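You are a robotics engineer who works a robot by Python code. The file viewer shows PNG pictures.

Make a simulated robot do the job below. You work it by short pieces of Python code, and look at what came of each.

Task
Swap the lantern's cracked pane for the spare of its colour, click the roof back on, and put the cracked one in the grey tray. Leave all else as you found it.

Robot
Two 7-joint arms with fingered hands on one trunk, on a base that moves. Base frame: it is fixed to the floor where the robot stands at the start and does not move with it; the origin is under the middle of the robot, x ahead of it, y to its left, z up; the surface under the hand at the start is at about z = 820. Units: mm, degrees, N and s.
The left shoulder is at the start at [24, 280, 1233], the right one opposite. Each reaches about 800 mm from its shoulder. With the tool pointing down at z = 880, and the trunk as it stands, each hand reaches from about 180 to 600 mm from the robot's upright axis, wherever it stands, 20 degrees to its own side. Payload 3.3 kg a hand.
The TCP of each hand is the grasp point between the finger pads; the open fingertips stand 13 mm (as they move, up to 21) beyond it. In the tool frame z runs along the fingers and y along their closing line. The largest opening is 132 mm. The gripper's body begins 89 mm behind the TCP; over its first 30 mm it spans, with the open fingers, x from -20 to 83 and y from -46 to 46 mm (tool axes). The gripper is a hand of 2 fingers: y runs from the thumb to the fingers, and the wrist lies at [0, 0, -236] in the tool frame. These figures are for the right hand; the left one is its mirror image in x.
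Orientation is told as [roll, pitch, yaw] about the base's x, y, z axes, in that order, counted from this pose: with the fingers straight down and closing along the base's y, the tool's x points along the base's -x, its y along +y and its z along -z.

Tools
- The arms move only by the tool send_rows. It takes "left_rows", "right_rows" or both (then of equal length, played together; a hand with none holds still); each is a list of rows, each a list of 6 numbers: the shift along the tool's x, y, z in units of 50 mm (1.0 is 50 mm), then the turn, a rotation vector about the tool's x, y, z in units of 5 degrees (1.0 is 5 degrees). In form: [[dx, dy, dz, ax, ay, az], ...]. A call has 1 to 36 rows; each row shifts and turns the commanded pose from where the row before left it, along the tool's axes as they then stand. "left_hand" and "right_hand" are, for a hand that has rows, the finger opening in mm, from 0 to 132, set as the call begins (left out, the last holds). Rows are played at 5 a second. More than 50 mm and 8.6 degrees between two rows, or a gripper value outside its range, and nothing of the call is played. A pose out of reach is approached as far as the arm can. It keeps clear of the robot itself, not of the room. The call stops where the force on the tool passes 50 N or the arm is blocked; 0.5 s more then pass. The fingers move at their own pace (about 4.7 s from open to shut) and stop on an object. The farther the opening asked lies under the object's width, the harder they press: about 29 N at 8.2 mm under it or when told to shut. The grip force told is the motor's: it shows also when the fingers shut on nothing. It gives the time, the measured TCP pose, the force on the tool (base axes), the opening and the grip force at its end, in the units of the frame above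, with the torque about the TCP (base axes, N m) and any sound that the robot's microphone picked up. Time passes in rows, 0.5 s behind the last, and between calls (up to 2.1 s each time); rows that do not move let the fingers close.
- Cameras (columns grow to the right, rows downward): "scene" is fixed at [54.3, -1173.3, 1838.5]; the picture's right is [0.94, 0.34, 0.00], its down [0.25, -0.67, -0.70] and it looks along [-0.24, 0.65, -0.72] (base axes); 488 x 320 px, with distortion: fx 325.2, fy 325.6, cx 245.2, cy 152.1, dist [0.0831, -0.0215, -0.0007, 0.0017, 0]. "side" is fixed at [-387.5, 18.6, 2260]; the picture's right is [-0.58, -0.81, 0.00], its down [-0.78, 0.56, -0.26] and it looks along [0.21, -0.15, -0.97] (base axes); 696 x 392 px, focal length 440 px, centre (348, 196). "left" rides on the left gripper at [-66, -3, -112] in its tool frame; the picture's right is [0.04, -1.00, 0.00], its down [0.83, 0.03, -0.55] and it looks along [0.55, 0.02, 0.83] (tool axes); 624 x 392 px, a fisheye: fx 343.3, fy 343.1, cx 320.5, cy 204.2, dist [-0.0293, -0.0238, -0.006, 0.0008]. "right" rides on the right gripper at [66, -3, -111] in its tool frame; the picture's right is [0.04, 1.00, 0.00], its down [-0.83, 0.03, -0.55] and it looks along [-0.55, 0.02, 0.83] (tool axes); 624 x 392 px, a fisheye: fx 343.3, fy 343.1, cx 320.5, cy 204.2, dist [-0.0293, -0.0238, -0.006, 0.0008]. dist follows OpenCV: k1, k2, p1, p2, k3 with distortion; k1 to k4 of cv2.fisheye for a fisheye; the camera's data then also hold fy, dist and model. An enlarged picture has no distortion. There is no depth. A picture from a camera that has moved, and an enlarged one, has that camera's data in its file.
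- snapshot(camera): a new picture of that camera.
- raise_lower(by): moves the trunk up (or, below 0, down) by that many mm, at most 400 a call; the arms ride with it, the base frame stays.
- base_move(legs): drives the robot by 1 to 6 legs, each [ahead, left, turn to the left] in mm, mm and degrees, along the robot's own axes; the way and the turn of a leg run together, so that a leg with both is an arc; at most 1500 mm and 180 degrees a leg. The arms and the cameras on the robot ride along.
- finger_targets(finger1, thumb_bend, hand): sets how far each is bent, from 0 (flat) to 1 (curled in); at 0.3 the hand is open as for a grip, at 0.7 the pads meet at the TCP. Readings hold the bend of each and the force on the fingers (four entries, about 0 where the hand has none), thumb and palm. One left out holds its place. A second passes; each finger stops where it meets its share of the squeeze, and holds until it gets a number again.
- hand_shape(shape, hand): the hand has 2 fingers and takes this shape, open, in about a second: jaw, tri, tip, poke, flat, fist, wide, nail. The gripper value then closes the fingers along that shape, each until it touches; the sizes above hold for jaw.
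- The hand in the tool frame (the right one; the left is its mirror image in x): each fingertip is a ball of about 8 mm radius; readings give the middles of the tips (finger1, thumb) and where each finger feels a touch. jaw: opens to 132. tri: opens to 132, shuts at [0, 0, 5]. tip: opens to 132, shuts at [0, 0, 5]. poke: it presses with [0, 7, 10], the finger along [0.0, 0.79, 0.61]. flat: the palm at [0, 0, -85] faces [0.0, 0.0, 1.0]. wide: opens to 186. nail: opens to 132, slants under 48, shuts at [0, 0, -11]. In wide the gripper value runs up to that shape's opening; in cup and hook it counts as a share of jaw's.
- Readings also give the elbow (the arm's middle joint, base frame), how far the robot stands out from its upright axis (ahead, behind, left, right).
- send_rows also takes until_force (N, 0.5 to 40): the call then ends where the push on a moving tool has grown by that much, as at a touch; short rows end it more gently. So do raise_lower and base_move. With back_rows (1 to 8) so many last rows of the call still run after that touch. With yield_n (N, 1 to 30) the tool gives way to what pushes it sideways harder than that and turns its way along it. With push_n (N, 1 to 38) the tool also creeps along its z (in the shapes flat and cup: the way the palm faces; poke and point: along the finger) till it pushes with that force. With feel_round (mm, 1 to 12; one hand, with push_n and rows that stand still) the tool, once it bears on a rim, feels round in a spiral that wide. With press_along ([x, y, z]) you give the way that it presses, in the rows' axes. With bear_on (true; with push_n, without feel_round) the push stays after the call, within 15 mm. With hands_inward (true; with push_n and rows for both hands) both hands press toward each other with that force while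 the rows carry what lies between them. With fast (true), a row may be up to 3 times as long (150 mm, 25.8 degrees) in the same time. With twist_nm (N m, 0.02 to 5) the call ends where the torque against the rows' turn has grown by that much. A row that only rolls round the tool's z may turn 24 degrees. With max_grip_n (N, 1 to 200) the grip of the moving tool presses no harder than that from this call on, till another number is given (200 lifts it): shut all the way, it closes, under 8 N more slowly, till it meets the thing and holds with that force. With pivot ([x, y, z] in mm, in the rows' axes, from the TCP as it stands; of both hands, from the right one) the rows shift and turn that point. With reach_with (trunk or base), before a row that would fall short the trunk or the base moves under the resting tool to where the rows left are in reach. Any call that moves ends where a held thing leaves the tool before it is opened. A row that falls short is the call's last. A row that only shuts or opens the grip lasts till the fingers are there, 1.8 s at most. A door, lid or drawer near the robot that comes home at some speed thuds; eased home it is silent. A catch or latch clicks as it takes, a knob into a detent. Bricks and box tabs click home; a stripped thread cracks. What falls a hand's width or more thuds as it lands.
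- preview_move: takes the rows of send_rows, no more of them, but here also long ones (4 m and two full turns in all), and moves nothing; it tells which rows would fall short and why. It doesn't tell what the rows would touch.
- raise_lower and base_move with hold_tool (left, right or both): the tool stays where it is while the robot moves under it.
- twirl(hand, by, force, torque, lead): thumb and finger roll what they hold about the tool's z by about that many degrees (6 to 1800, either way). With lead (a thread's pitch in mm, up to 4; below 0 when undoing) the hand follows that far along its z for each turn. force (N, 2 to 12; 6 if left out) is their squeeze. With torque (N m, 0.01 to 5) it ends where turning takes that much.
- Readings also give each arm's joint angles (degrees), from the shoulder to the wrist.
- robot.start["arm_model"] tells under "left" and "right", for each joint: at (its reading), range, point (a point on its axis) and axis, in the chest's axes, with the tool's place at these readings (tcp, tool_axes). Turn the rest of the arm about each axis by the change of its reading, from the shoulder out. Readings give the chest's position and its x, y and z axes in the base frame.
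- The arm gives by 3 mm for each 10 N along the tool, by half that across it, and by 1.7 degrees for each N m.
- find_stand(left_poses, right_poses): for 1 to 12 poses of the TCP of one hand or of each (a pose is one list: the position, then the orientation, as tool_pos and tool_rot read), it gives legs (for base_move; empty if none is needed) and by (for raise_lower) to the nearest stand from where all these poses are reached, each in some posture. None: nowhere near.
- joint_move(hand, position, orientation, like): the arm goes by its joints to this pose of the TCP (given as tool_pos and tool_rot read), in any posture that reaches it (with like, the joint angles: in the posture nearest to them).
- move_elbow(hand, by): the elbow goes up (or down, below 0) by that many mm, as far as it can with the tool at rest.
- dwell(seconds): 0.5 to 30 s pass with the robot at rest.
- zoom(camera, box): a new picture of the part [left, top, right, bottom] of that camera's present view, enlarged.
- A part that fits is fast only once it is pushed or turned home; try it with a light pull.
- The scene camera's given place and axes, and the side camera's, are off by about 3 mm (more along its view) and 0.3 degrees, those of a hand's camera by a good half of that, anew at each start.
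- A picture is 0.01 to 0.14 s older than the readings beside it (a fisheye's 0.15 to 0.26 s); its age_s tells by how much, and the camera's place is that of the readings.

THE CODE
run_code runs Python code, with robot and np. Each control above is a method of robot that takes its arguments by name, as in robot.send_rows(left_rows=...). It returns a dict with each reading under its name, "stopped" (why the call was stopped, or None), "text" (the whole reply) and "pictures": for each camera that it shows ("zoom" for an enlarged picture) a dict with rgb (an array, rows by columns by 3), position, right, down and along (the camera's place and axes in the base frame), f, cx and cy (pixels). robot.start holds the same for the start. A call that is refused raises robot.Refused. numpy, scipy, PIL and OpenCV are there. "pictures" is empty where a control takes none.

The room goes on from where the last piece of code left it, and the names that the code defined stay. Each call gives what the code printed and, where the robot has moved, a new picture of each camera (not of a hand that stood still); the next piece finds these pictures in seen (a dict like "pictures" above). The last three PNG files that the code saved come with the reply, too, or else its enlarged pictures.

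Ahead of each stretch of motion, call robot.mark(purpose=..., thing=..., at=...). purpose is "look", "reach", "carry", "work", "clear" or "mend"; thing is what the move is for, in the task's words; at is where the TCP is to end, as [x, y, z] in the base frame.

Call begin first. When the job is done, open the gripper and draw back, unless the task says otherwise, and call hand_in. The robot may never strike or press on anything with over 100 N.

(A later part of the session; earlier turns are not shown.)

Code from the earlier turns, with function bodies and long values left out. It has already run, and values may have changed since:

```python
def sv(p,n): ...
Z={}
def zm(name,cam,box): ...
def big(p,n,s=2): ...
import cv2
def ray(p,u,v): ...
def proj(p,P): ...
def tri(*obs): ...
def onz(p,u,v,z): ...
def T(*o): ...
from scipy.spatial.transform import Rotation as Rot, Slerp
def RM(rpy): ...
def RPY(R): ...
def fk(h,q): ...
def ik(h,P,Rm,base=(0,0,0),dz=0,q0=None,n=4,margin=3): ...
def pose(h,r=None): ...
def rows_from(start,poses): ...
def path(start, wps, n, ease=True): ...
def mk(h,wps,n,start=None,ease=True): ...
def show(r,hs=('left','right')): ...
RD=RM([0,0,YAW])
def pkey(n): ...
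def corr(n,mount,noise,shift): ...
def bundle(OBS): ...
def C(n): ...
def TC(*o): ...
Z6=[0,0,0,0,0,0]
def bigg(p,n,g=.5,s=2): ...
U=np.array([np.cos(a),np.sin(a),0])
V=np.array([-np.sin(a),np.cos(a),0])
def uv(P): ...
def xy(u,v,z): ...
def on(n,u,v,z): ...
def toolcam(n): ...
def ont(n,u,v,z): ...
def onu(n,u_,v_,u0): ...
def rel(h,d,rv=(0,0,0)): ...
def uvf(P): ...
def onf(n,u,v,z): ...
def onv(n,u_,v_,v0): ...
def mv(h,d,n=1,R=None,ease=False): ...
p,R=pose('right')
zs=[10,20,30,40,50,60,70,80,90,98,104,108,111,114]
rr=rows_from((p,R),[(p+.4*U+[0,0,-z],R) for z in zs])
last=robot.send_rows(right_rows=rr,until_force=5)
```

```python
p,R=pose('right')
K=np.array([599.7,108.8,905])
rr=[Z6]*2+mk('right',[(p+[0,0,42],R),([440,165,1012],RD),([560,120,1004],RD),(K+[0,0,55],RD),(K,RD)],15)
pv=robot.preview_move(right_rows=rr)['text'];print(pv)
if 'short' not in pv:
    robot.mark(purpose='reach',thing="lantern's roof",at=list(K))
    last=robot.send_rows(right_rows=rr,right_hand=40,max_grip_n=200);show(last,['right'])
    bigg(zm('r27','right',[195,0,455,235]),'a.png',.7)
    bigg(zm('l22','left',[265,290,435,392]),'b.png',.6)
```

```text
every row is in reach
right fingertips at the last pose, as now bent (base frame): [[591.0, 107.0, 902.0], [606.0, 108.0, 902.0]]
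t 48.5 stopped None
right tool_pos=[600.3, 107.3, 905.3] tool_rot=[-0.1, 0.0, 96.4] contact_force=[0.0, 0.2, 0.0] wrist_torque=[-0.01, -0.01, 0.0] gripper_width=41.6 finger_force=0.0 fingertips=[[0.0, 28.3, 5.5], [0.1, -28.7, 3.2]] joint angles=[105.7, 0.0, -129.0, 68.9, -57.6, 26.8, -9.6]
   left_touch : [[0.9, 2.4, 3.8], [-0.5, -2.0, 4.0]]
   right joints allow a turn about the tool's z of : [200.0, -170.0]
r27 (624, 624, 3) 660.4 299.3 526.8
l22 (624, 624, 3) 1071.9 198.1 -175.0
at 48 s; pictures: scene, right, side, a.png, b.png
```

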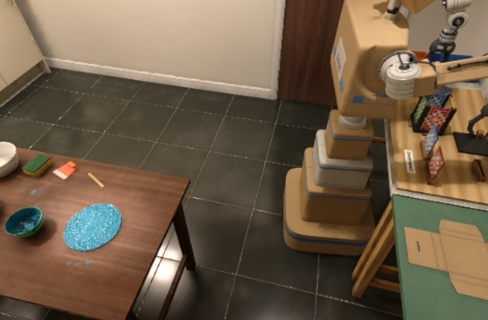

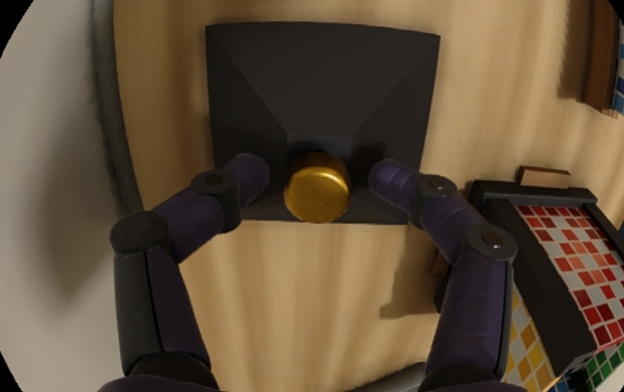

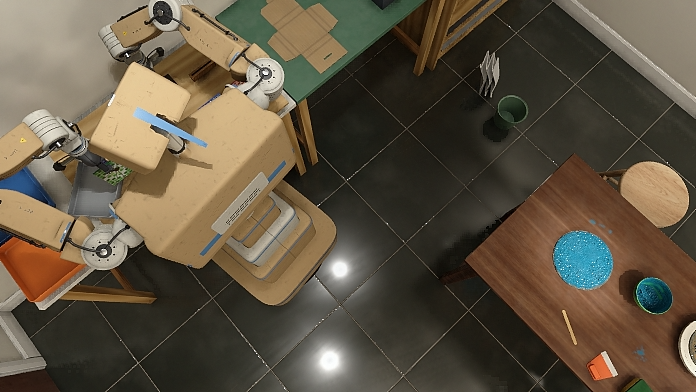

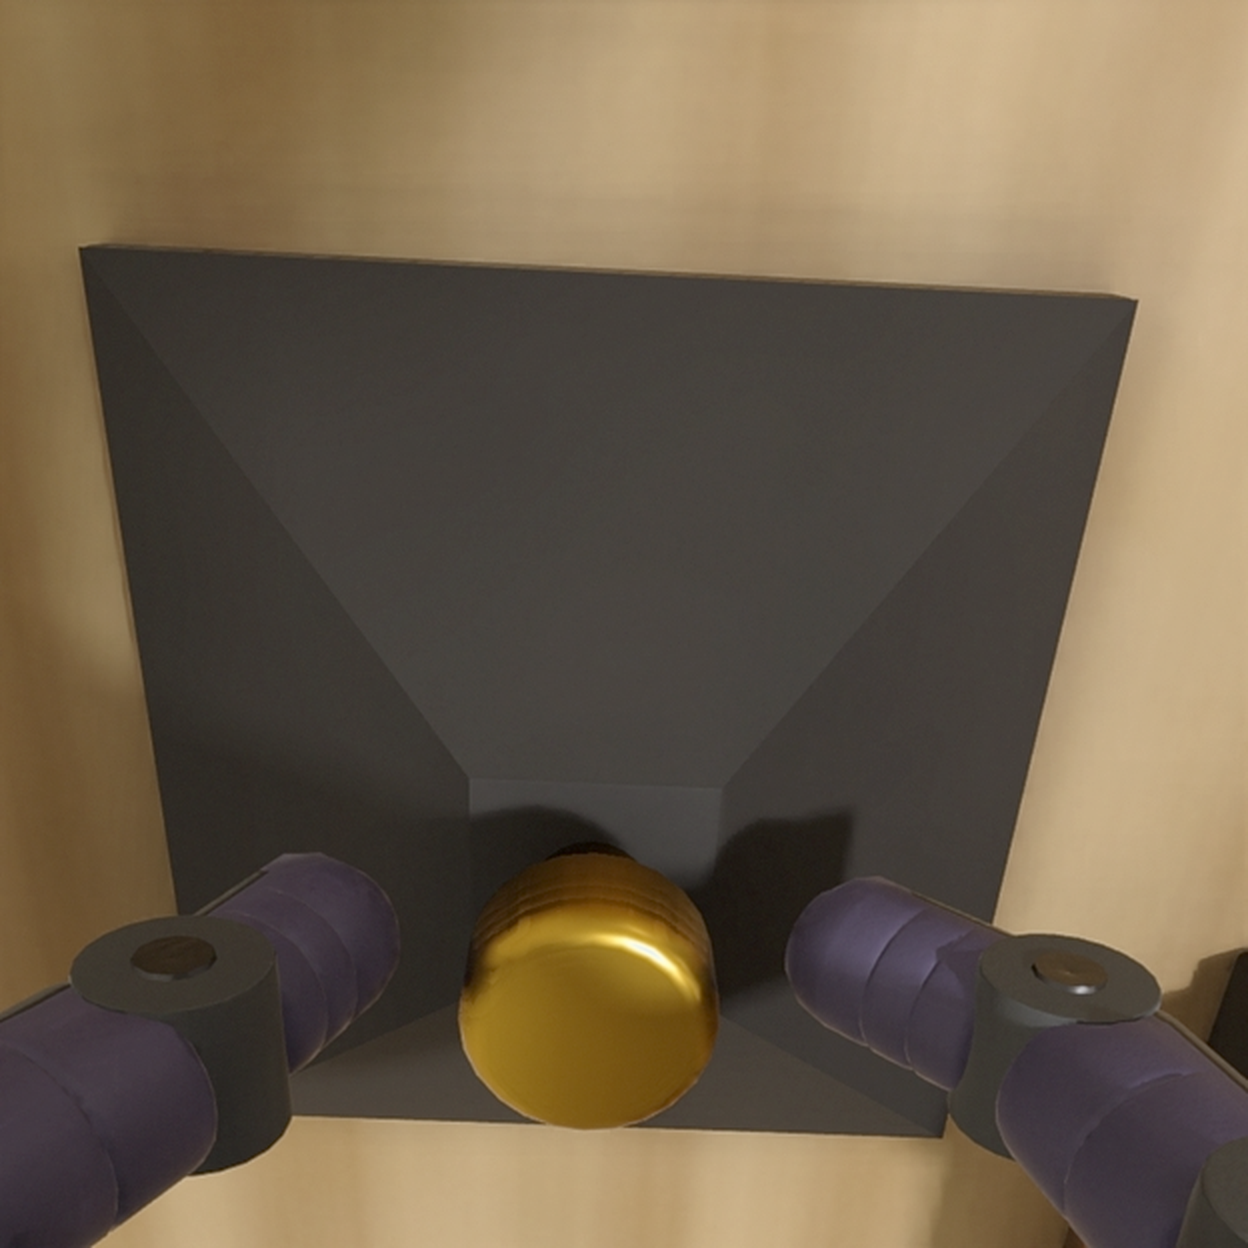

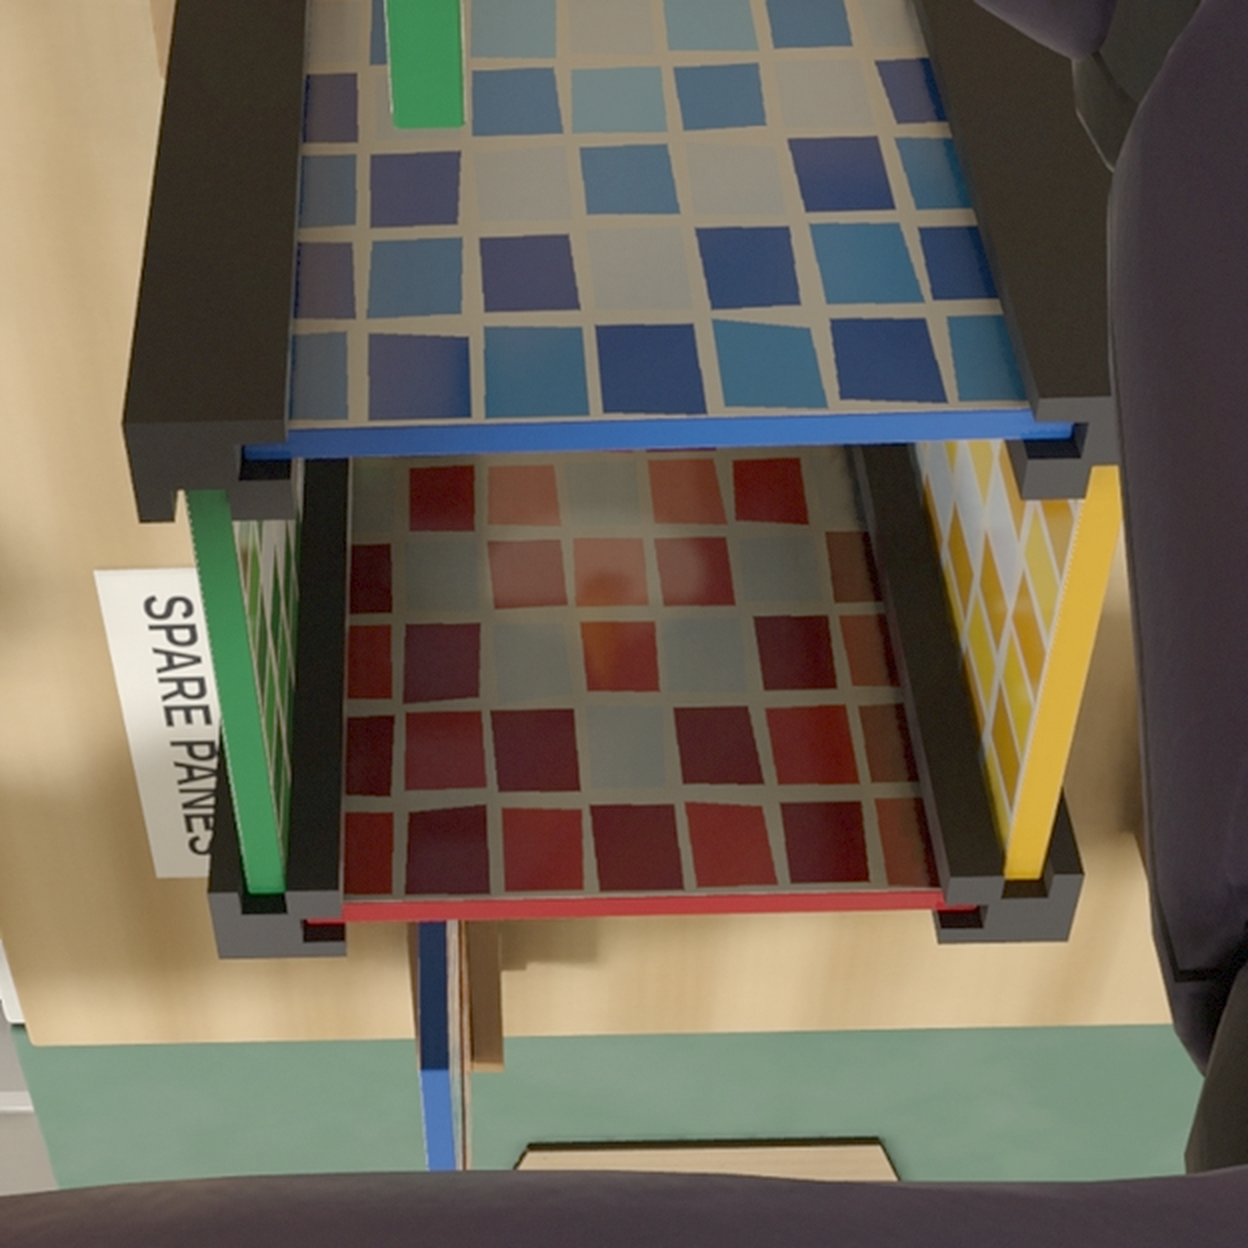

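```python
last=robot.send_rows(right_rows=[[-.4/50,-.6/50,.3/50,0,0,0]]+[Z6]*4,right_hand=0,max_grip_n=200);show(last,['right'])
if 17<last['right_gripper_width']<26 and last['right_finger_force']>20:
    p,R=pose('right')
    RR=RM([0.1,0.3,96.8])
    Tg=np.array([427.4,177.0,1051])
    rr=mk('right',[(p+[0,0,60],R),([594,111,1040],RD),([560,125,1074],RD),([455,167,1078],RR),(Tg+[0,0,12],RR),(Tg,RR)],16)+[Z6]
    pv=robot.preview_move(right_rows=rr)['text'];print(pv)
    if 'short' not in pv:
        robot.mark(purpose='carry',thing="lantern's roof",at=[427.4,177,1039])
        last=robot.send_rows(right_rows=rr);show(last,['right'])
        bigg(zm('r28','right',[195,0,455,235]),'a.png',.7)
        bigg(zm('l23','left',[265,290,435,392]),'b.png',.55)
        bigg(zm('s10','scene',[405,85,465,125]),'c.png',.55)
```

```text
t 51.2 stopped None
right tool_pos=[598.7, 108.3, 903.8] tool_rot=[-0.1, 0.0, 96.4] contact_force=[0.7, 0.3, 0.6] wrist_torque=[0.01, 0.02, 0.0] gripper_width=20.6 finger_force=29.1 fingertips=[[0.0, 17.9, 4.8], [-0.3, -15.7, 4.0]] joint angles=[105.6, -0.2, -129.0, 68.7, -57.5, 26.9, -9.6]
   left_mean force : [-0.24, 0.06, -1.32]
   left_touch : [[0.4, 2.7, 4.7], [0.0, -2.7, 4.0]]
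   right_mean force : [0.25, -0.34, -0.2]
   right_touch : [[-0.8, 14.3, 4.8], [-1.0, -10.2, 4.0]]
   right joints allow a turn about the tool's z of : [200.0, -170.0]
every row is in reach
right fingertips at the last pose, as now bent (base frame): [[410.0, 174.0, 1048.0], [444.0, 178.0, 1049.0]]
t 55.4 stopped None
right tool_pos=[427.5, 176.2, 1053.5] tool_rot=[0.1, 0.2, 96.9] contact_force=[-0.2, 0.9, -1.7] wrist_torque=[0.03, 0.0, -0.02] gripper_width=20.6 finger_force=29.1 fingertips=[[0.0, 17.9, 4.8], [-0.3, -15.7, 4.0]] joint angles=[126.3, -5.5, -102.9, 95.9, -69.6, 33.2, 21.5]
   left_touch : [[0.7, 2.5, 4.7], [-0.2, -3.0, 3.6]]
   right_touch : [[-0.9, 13.7, 5.0], [-1.2, -11.2, 4.2]]
   right joints allow a turn about the tool's z of : [150.0, -210.0]
r28 (624, 624, 3) 660.4 299.3 526.8
l23 (624, 624, 3) 1071.9 198.1 -175.0
s10 (321, 488, 3) 2654.2 -1259.7 533.9
at 55 s; pictures: scene, right, side, a.png, b.png, c.png
```

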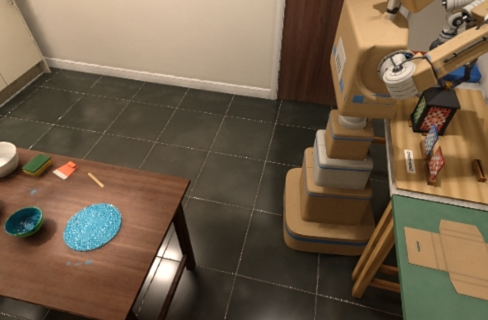

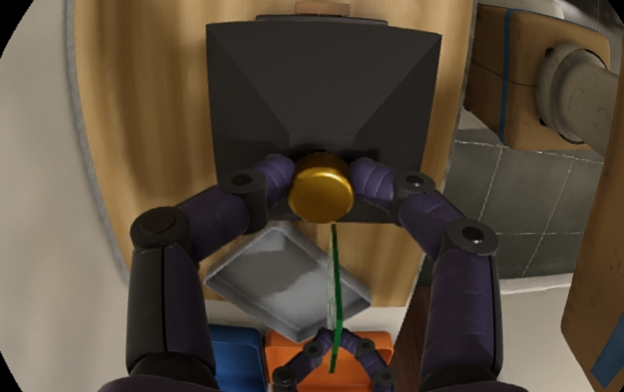

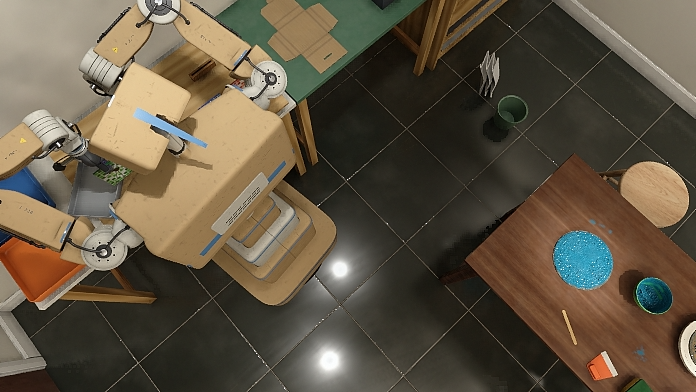

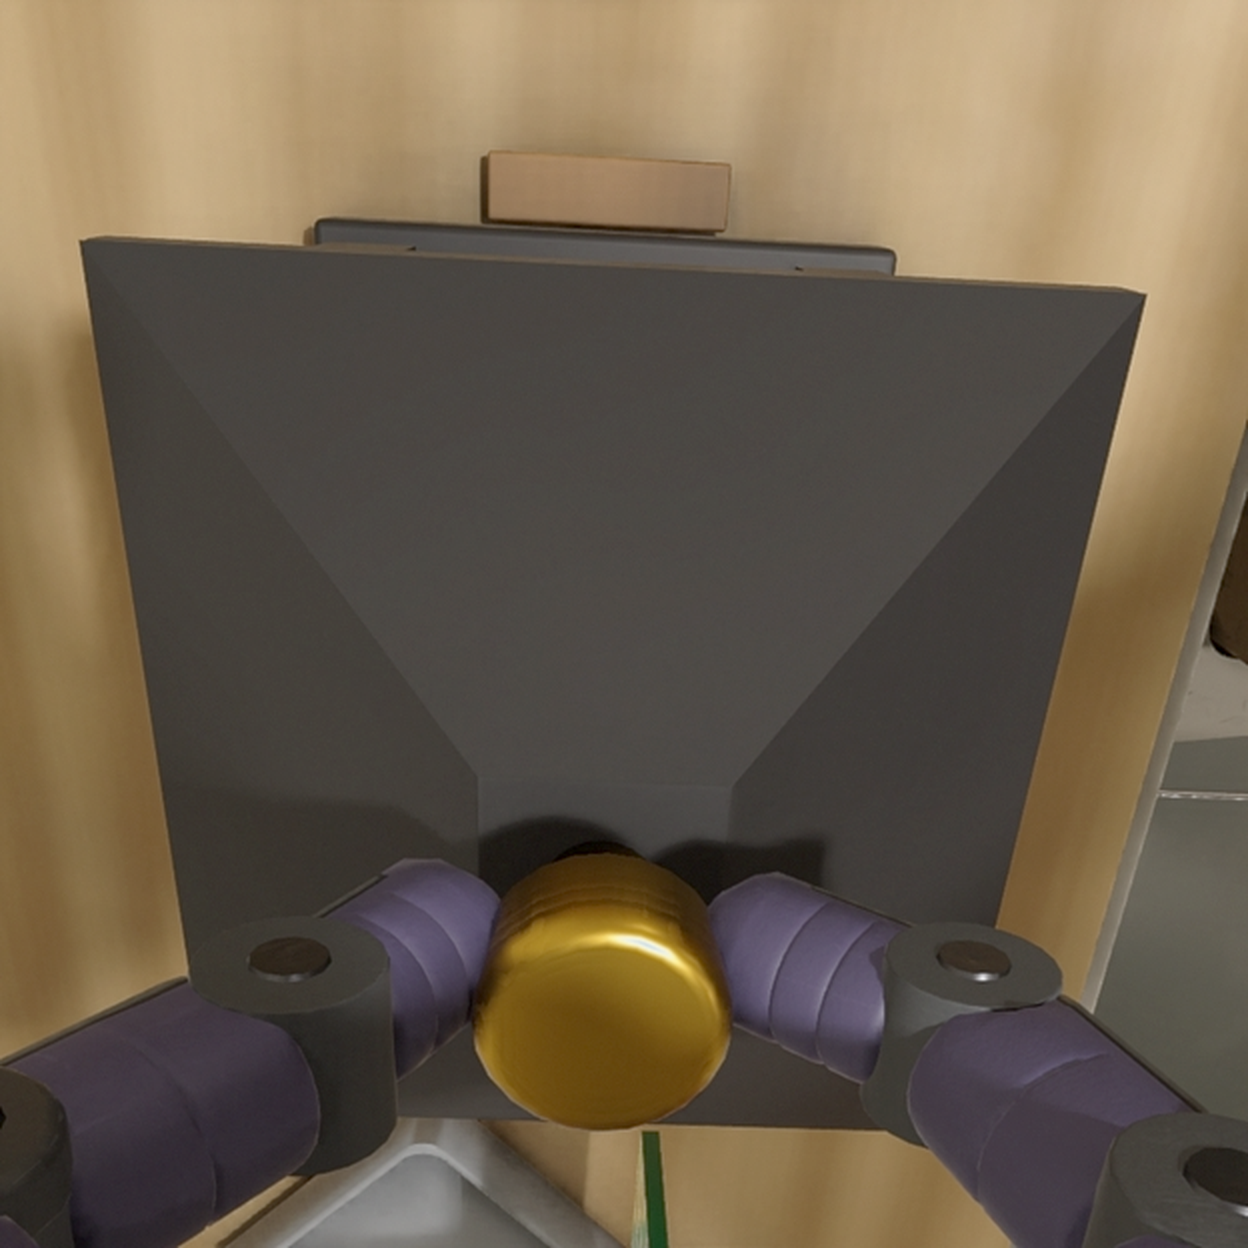

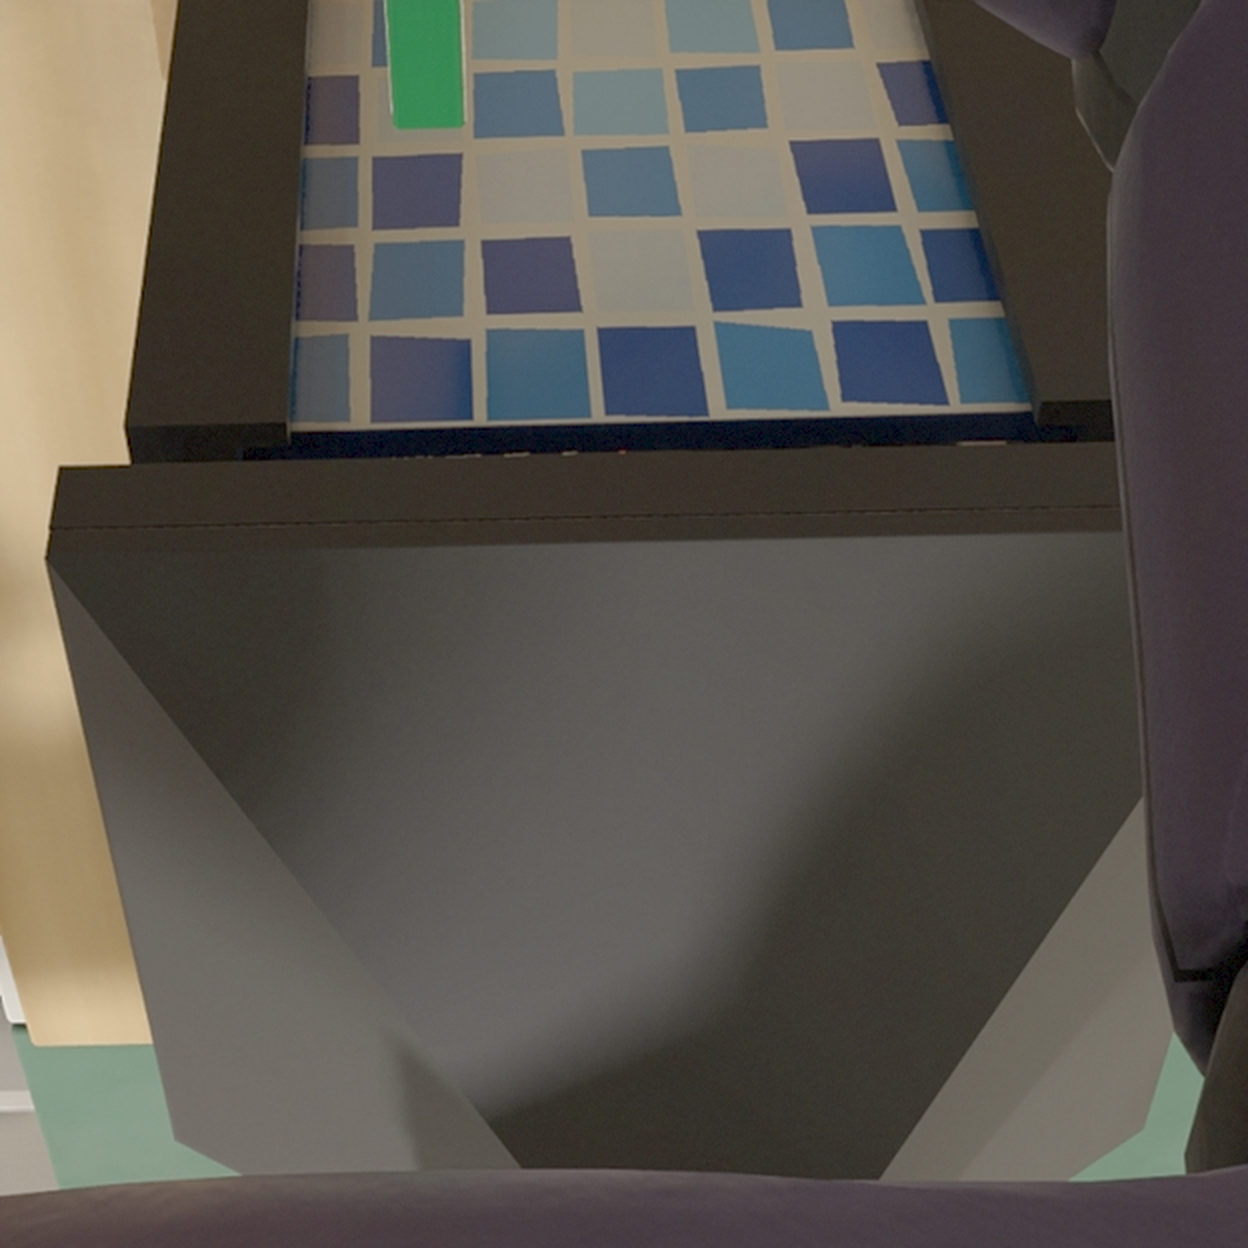

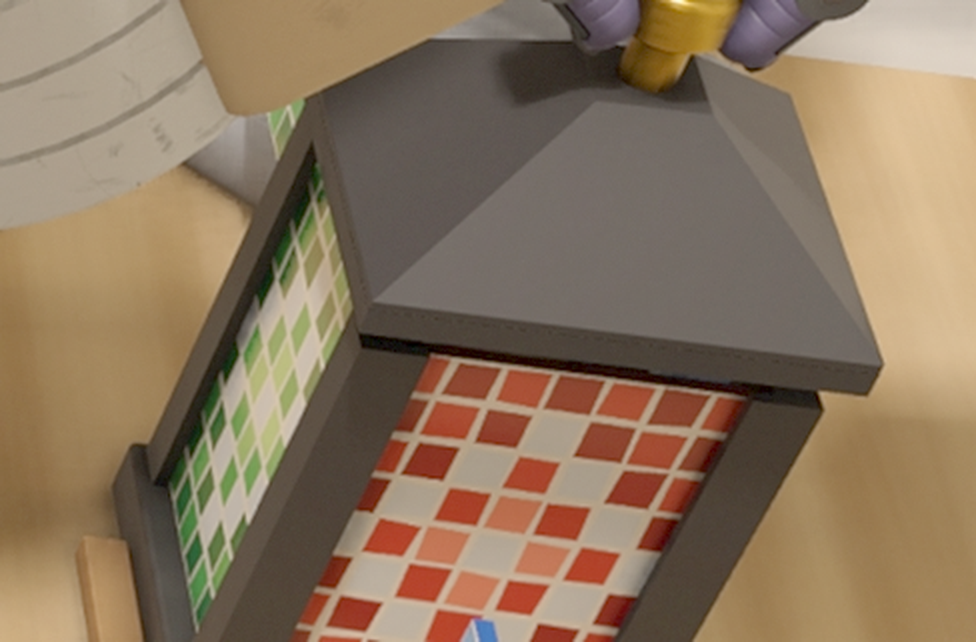

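```python
for n,z,rc,ch in [('r11',976.6,[(84,243),(1143,297)],[(485,155),(739,169)]),('r12',997,[(79,242),(1139,296)],[(490,155),(730,168)]),('r28',991,[(81,240),(1146,294)],[(489,151),(731,164)])]:
    A=np.array([onf(n,u,v,z)[:2] for u,v in rc]);B=np.array([onf(n,u,v,842)[:2] for u,v in ch]);print(n,A.tolist(),B.tolist(),(A.mean(0)-B.mean(0)).round(2))
print('left: post',onf('l23',125,427,971.5),onf('l22',219,958,971.5),onf('l22',1069,940,971.5))
for z in (990,992): print(z,[onf('l23',u,v,z)[:2] for u,v in [(46,557),(175,1140),(1144,1129)]])
```

```text
r11 [[61.43, -59.35], [-60.2, -59.53]] [[25.55, -71.81], [-24.03, -71.79]] [-0.15 12.36]
r12 [[62.52, -59.17], [-59.32, -59.35]] [[26.54, -71.95], [-23.39, -71.97]] [ 0.03 12.7 ]
r28 [[62.97, -59.7], [-59.67, -59.86]] [[26.58, -72.15], [-22.86, -72.18]] [-0.21 12.39]
left: post [-56.17  54.15 971.5 ] [-56.24 -58.44 971.5 ] [ 57.12 -58.29 971.5 ]
990 [array([-61.31,  59.3 ]), array([-61.23, -65.45]), array([ 63.11, -67.31])]
992 [array([-60.63,  62.26]), array([-60.56, -60.49]), array([ 61.8 , -62.33])]
at 55 s; pictures: none, as the robot has not moved
```

```python
p,R=pose('right')
rr=rows_from((p,R),[(p+[0,0,-z],R) for z in (4,7,9,11,13,14.5,16,17.5,19)])
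robot.mark(purpose='work',thing="lantern's roof",at=[427.4,176.6,1038])
last=robot.send_rows(right_rows=rr,until_force=16);show(last,['right'])
bigg(zm('r29','right',[195,0,455,235]),'a.png',.7)
bigg(zm('l24','left',[265,290,435,392]),'b.png',.55)
big(zm('s11','scene',[395,80,475,140]),'c.png')
```

```text
t 57.6 stopped None
right tool_pos=[428.2, 175.1, 1038.3] tool_rot=[0.1, 0.1, 96.9] contact_force=[-0.3, -0.3, 9.4] wrist_torque=[0.02, 0.01, 0.0] gripper_width=21.2 finger_force=28.9 fingertips=[[0.4, 18.0, 3.6], [-0.3, -15.7, 4.0]] joint angles=[124.2, -5.7, -103.7, 96.6, -68.8, 30.8, 22.2]
   left_touch : [[0.2, 3.0, 3.4], [0.1, -1.2, 5.1]]
   right_touch : [[-1.6, 13.6, 4.8], [-0.6, -11.1, 4.9]]
   right joints allow a turn about the tool's z of : [150.0, -210.0]
r29 (624, 624, 3) 660.4 299.3 526.8
l24 (624, 624, 3) 1071.9 198.1 -175.0
s11 (321, 488, 3) 1773.2 -759.7 384.2
at 58 s; pictures: scene, right, side, a.png, b.png, c.png
```

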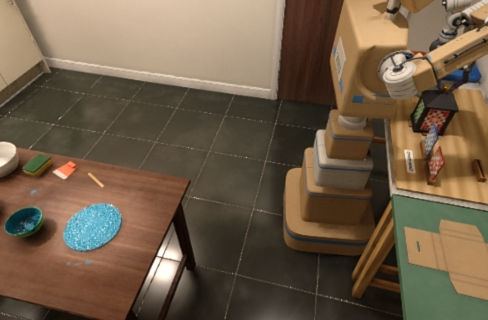

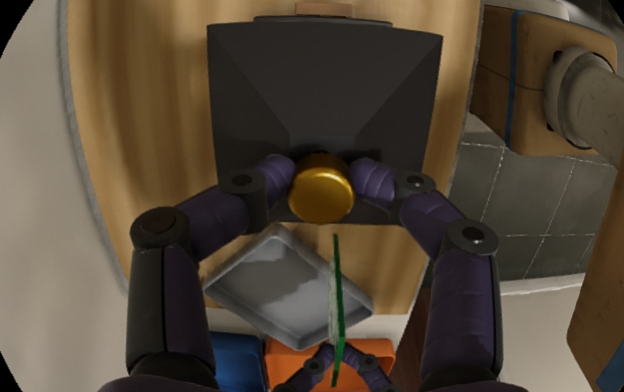

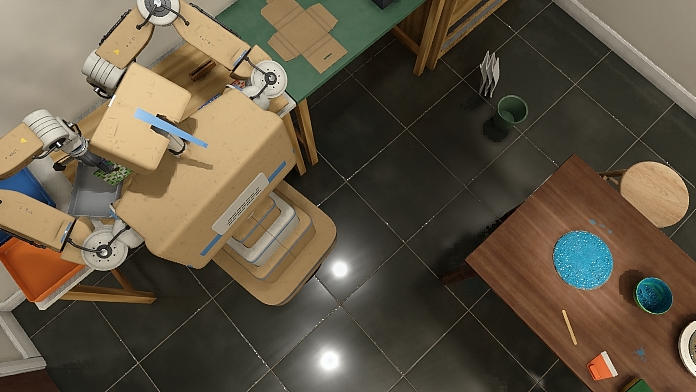

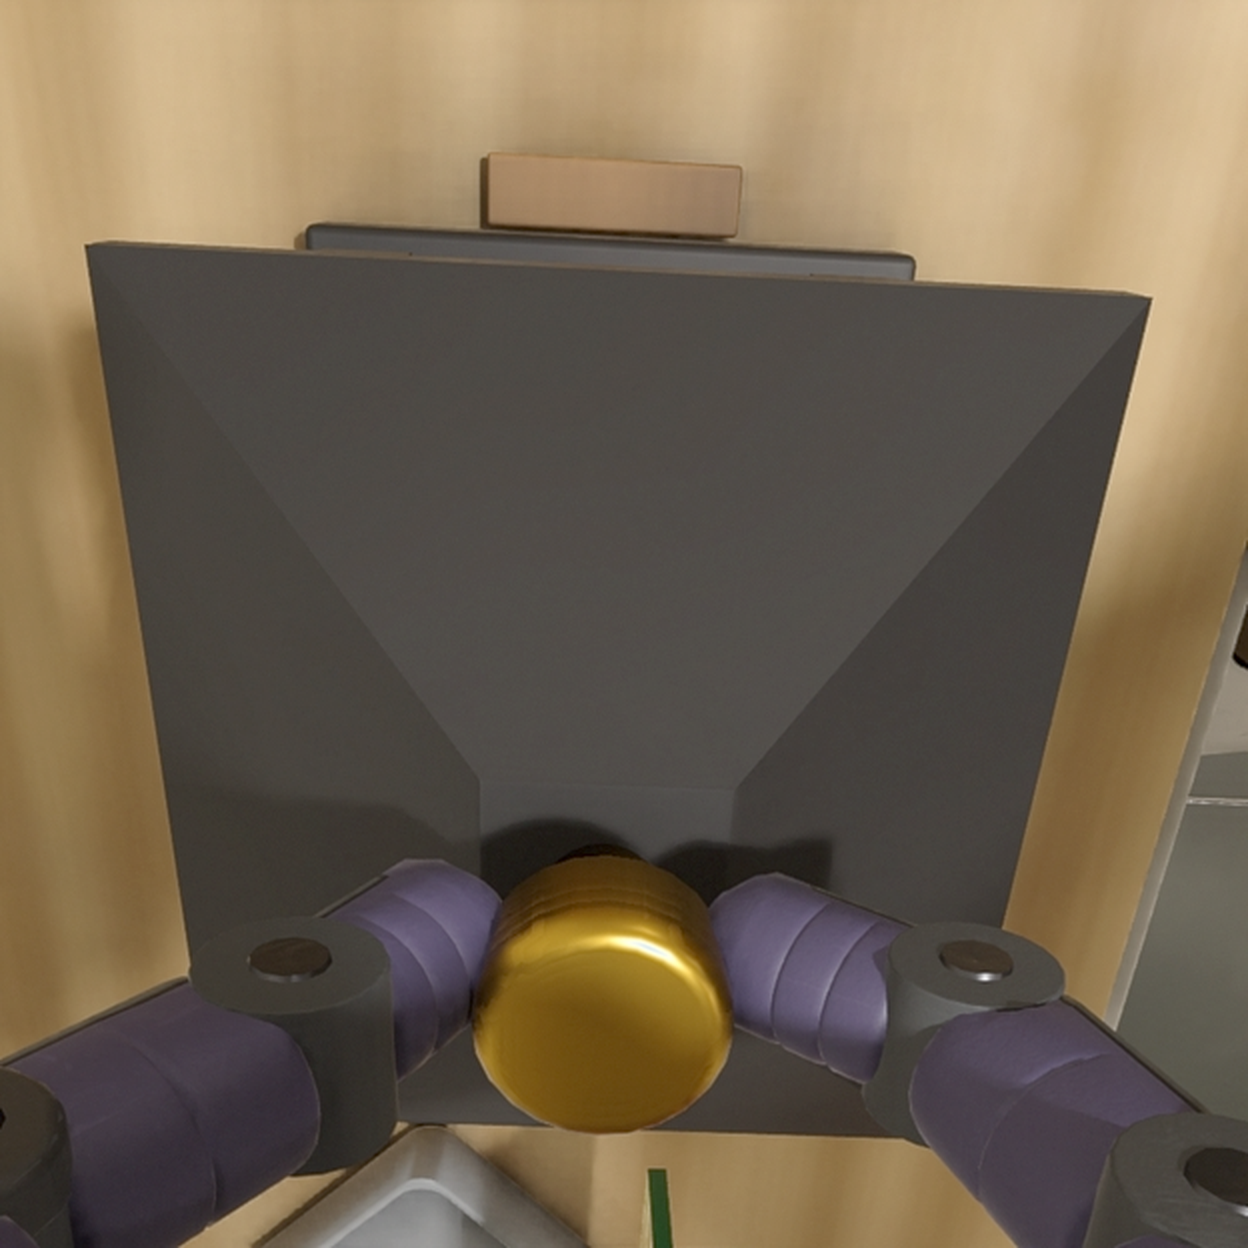

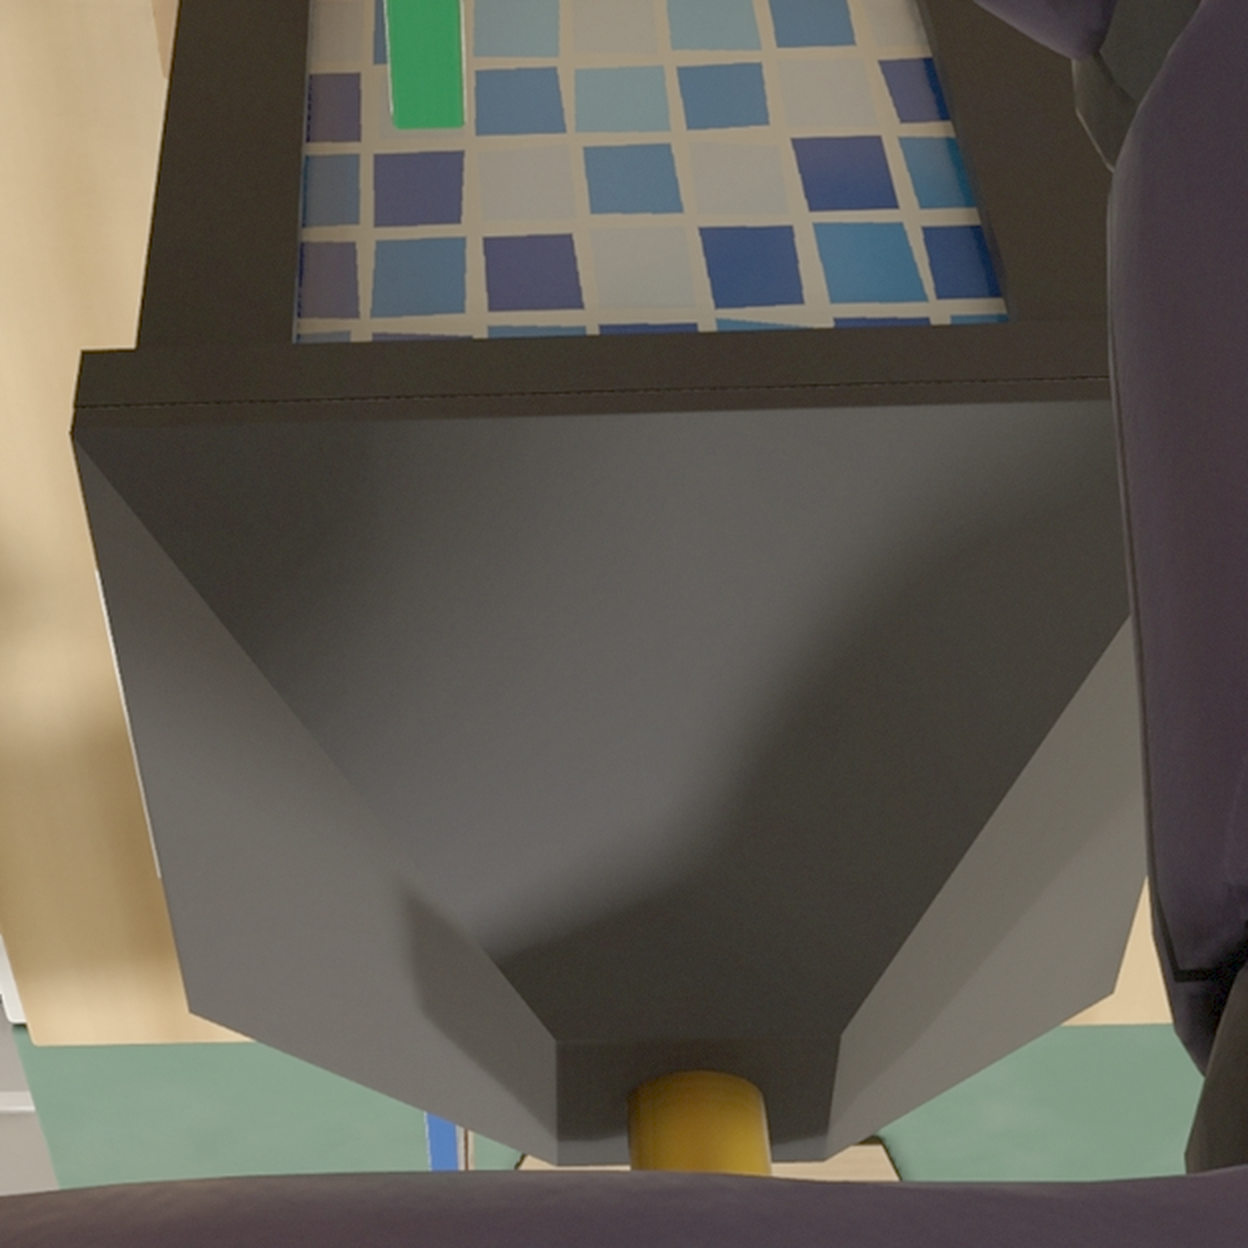

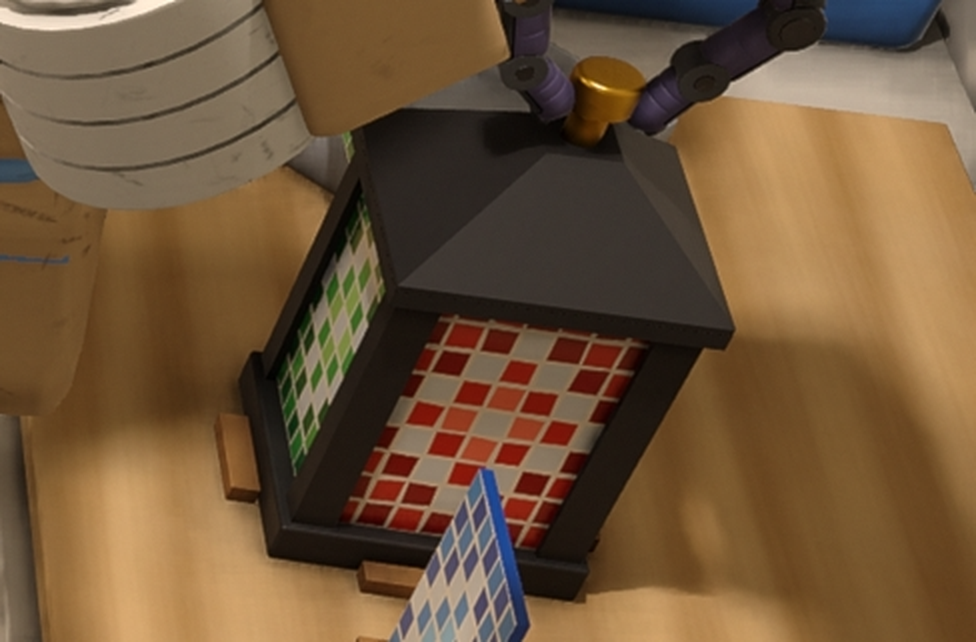

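```python
last=robot.send_rows(right_rows=[[0,0,1/50,0,0,0]]*5+[Z6],until_force=16);show(last,['right'])
big(zm('s12','scene',[395,80,475,140]),'c.png')
```

```text
t 58.9 stopped None
right tool_pos=[428.4, 176.0, 1036.2] tool_rot=[0.1, 0.0, 96.9] contact_force=[1.0, -0.9, 18.7] wrist_torque=[-0.01, 0.03, -0.02] gripper_width=21.6 finger_force=29.5 fingertips=[[0.4, 18.0, 3.6], [-0.3, -15.7, 4.0]] joint angles=[123.9, -5.6, -103.8, 96.7, -68.7, 30.4, 22.3]
   left_touch : [[0.3, 3.1, 4.2], [-0.2, -1.4, 3.6]]
   right_touch : [[-1.6, 14.8, 3.7], [-0.9, -11.1, 3.8]]
   right joints allow a turn about the tool's z of : [150.0, -210.0]
   heard : snap
s12 (321, 488, 3) 1773.2 -759.7 384.2
at 59 s; pictures: scene, side, c.png
```

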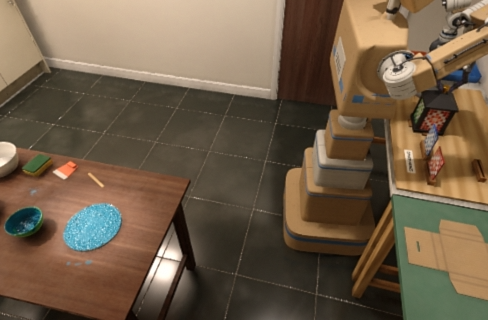

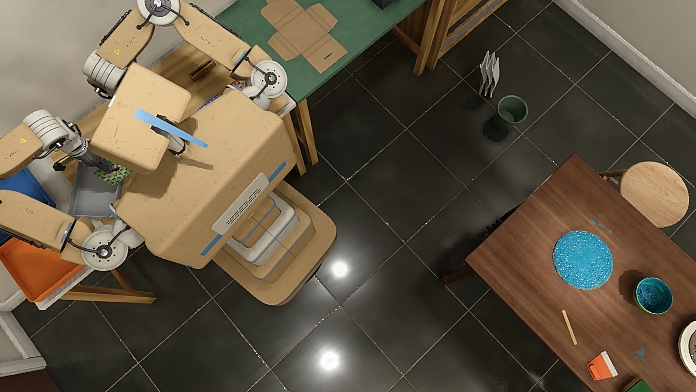

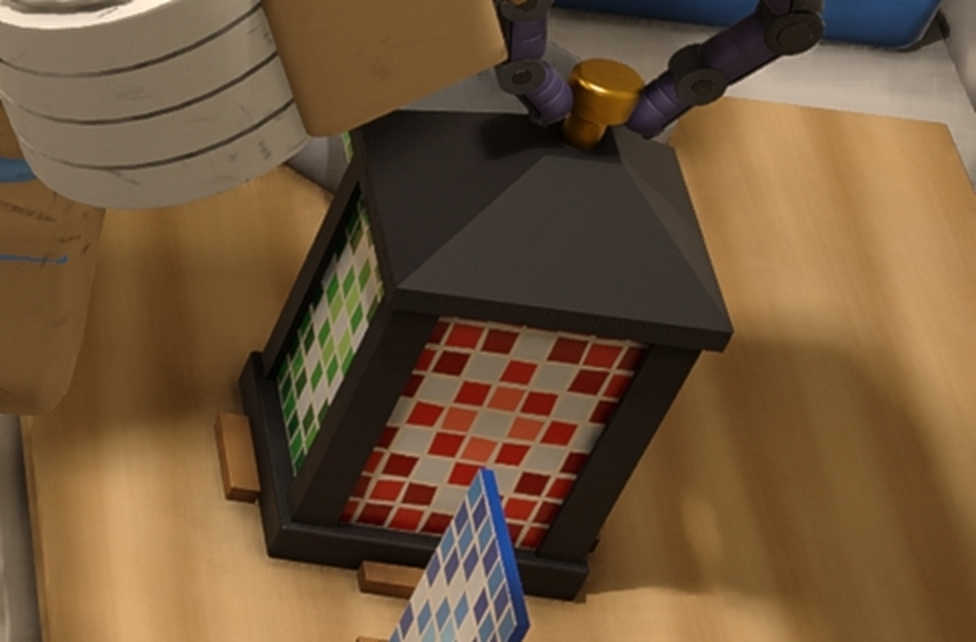

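```python
robot.mark(purpose='work',thing="lantern's roof",at=[427.8,176.2,1039])
last=robot.send_rows(right_rows=[[0,0,-3/50,0,0,0],[0,0,-2.5/50,0,0,0],[0,0,-1.7/50,0,0,0],Z6,Z6,Z6]);show(last,['right'])
```

```text
t 60.2 stopped None
right tool_pos=[427.3, 175.7, 1037.5] tool_rot=[0.1, 0.1, 96.9] contact_force=[0.4, 0.4, 3.6] wrist_torque=[-0.01, -0.02, -0.01] gripper_width=21.1 finger_force=29.1 fingertips=[[0.4, 18.0, 3.6], [-0.3, -15.7, 4.0]] joint angles=[124.1, -5.7, -103.6, 96.7, -68.9, 30.6, 22.3]
   left_mean force : [-0.05, -0.37, -1.2]
   left_touch : [[0.1, 2.3, 3.5], [-0.2, -2.5, 3.8]]
   right_mean force : [0.39, 0.26, 3.94]
   right_touch : [[-0.8, 14.1, 4.7], [-1.4, -11.1, 4.5]]
   right joints allow a turn about the tool's z of : [150.0, -210.0]
at 60 s; pictures: scene, side
```

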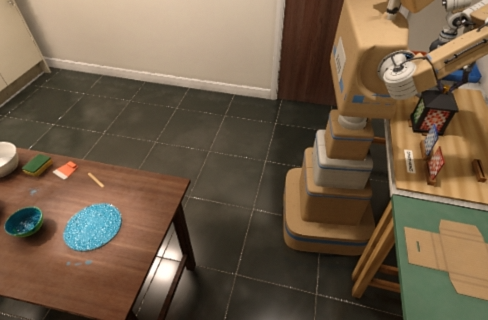

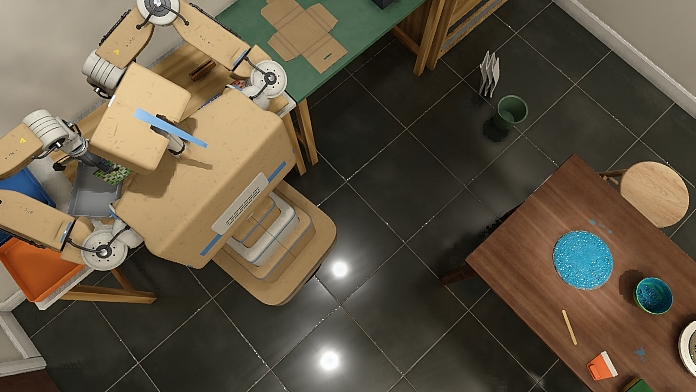

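```python
last=robot.send_rows(right_rows=[[0,0,-1.5/50,0,0,0],[0,0,-1.3/50,0,0,0],Z6,Z6,Z6]);show(last,['right'])
big(zm('s13','scene',[395,80,475,140]),'c.png')
def shiftof(a,b,box):
    x0,y0,x1,y1=box
    A=cv2.cvtColor(Z[a]['rgb'],cv2.COLOR_RGB2GRAY)[y0:y1,x0:x1].astype(np.float32);B=cv2.cvtColor(Z[b]['rgb'],cv2.COLOR_RGB2GRAY)[y0:y1,x0:x1].astype(np.float32)
    w=np.eye(2,3,dtype=np.float32);_,w=cv2.findTransformECC(A,B,w,cv2.MOTION_TRANSLATION);return w[:,2].round(2)
for n in ('s11','s12','s13'): print(n,shiftof('s2',n,(352,140,378,182)))
```

```text
t 61.3 stopped None
right tool_pos=[427.1, 175.7, 1038.0] tool_rot=[0.1, 0.2, 96.9] contact_force=[1.3, 0.2, -2.3] wrist_torque=[0.04, -0.02, -0.01] gripper_width=20.8 finger_force=29.1 fingertips=[[0.4, 19.0, 4.6], [-0.3, -15.7, 4.0]] joint angles=[124.2, -5.7, -103.5, 96.8, -69.0, 30.7, 22.4]
   left_mean force : [-0.09, 0.21, -1.38]
   left_touch : [[-0.9, 2.9, 3.5], [-0.5, -1.7, 4.6]]
   right_mean force : [1.22, 0.85, -2.31]
   right_touch : [[-1.2, 14.3, 5.2], [-1.2, -12.3, 3.8]]
   right joints allow a turn about the tool's z of : [150.0, -210.0]
s13 (321, 488, 3) 1773.2 -759.7 384.2
s11 [ 0.31 -0.2 ]
s12 [-0.39  0.83]
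s13 [-0.4   0.87]
at 61 s; pictures: scene, side, c.png
```

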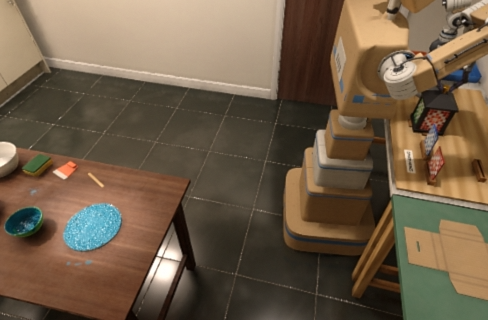

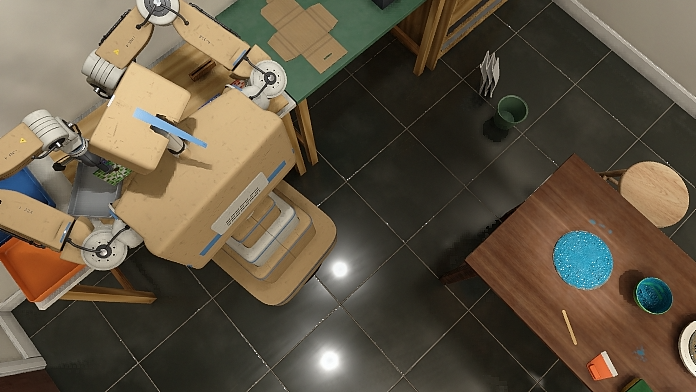

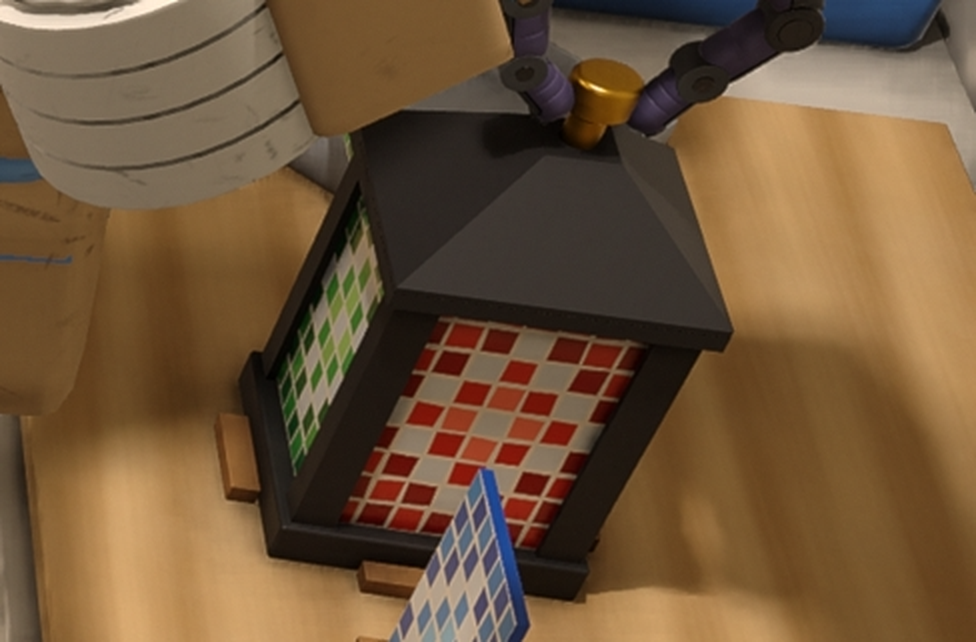

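```python
A_=TC(('d3',885,198),('r5',200,788),('l1',1180,250),('r8',78,708),('l3',236,835));B_=TC(('r5',888,338),('l1',935,892),('r8',897,256))
C_=TC(('r5',1038,655),('l1',425,572),('r8',1014,762));D_=TC(('d3',515,180),('r5',398,1008),('r8',290,1092),('l3',62,393))
print(A_,B_,C_,D_)
TCN=np.mean([x[0] for x in (A_,B_,C_,D_)],0);print(TCN)
dl=(A_[0]+D_[0]-B_[0]-C_[0])/2;ds=(D_[0]+C_[0]-A_[0]-B_[0])/2;print(dl,np.linalg.norm(dl),np.degrees(np.arctan2(dl[1],dl[0])),ds,np.linalg.norm(ds))
print('orange rim',TC(('l1',180,338),('r8',970,962)),on('l1',690,1105,880))
def onx(n,u,v,x):
    o,d=ray(toolcam(n),u/2,v/2);return (o+d*(x-o[0])/d[0]).round(1)
print('closed DIP,PIP',onx('l15',343,797,-10),onx('l15',78,1006,-11),' open 29',onx('l12',110,922,-10))
def Rtilt(phi,al):
    d=np.array([np.cos(np.radians(phi)),np.sin(np.radians(phi)),0]);al=np.radians(al);k=np.array([0,0,1.])
    z=d*np.cos(al)-k*np.sin(al);y=-(d*np.sin(al)+k*np.cos(al));return np.array([np.cross(y,z),y,z]).T,d
for phi in (-37,-25,-15):
  for al in (32,40):
    Rt,d=Rtilt(phi,al)
    E=np.array([TCN[0],TCN[1],840])+d*62
    P=E-Rt@[-1,0,108]
    ll=mk('left',[(P+[10,-25,75],Slerp([0,1],Rot.from_matrix([RD,Rt]))(.7).as_matrix()),(P+[0,0,30],Rt),(P,Rt)],16)
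    print(phi,al,P.round(0),robot.preview_move(left_rows=ll)['text'])
```

```text
(array([453.9, 348.5, 861.7]), [1.3, 1.3, 0.9, 0.1, 1.4]) (array([309.8, 459.3, 867.3]), [0.9, 0.5, 0.8]) (array([398.2, 573.9, 862.5]), [0.4, 0.8, 1.2]) (array([542.7, 459.4, 860.7]), [1.6, 0.4, 1.2, 1.0])
[426.15  460.275 863.05 ]
[ 144.3  -112.65   -3.7 ] 183.10161796117478 -37.97792241837412 [ 88.6  112.75  -2.9 ] 143.42570376330738
orange rim (array([447.4, 602.8, 864.6]), [0.9, 0.9]) [244.7 565.  880. ]
closed DIP,PIP [-10.   24.1 -13.1] [-11.   37.3 -43.2]  open 29 [-10.   36.  -14.1]
-37 32 [402. 477. 897.] every row is in reach
left fingertips at the last pose, as now bent (base frame): [[402.0, 478.0, 889.0], [408.0, 473.0, 902.0]]
-37 40 [409. 472. 909.] every row is in reach
left fingertips at the last pose, as now bent (base frame): [[408.0, 474.0, 901.0], [415.0, 468.0, 913.0]]
-25 32 [399. 472. 897.] every row is in reach
left fingertips at the last pose, as now bent (base frame): [[399.0, 473.0, 889.0], [406.0, 469.0, 901.0]]
-25 40 [407. 468. 909.] every row is in reach
left fingertips at the last pose, as now bent (base frame): [[405.0, 470.0, 901.0], [414.0, 466.0, 913.0]]
-15 32 [397. 467. 897.] left hand would fall short: row 9, 10 (row 9: joint 3, 4 at its end (1 is at the shoulder); short by 9.0 mm and 5.0 degrees; another posture of the arm reaches the last pose; with reach_with the robot looks for a place from which the rows are in reach)
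left fingertips at the last pose, as now bent (base frame): [[397.0, 468.0, 889.0], [405.0, 466.0, 902.0]]
-15 40 [406. 465. 909.] every row is in reach
left fingertips at the last pose, as now bent (base frame): [[404.0, 466.0, 901.0], [413.0, 463.0, 913.0]]
at 61 s; pictures: scene, side
```

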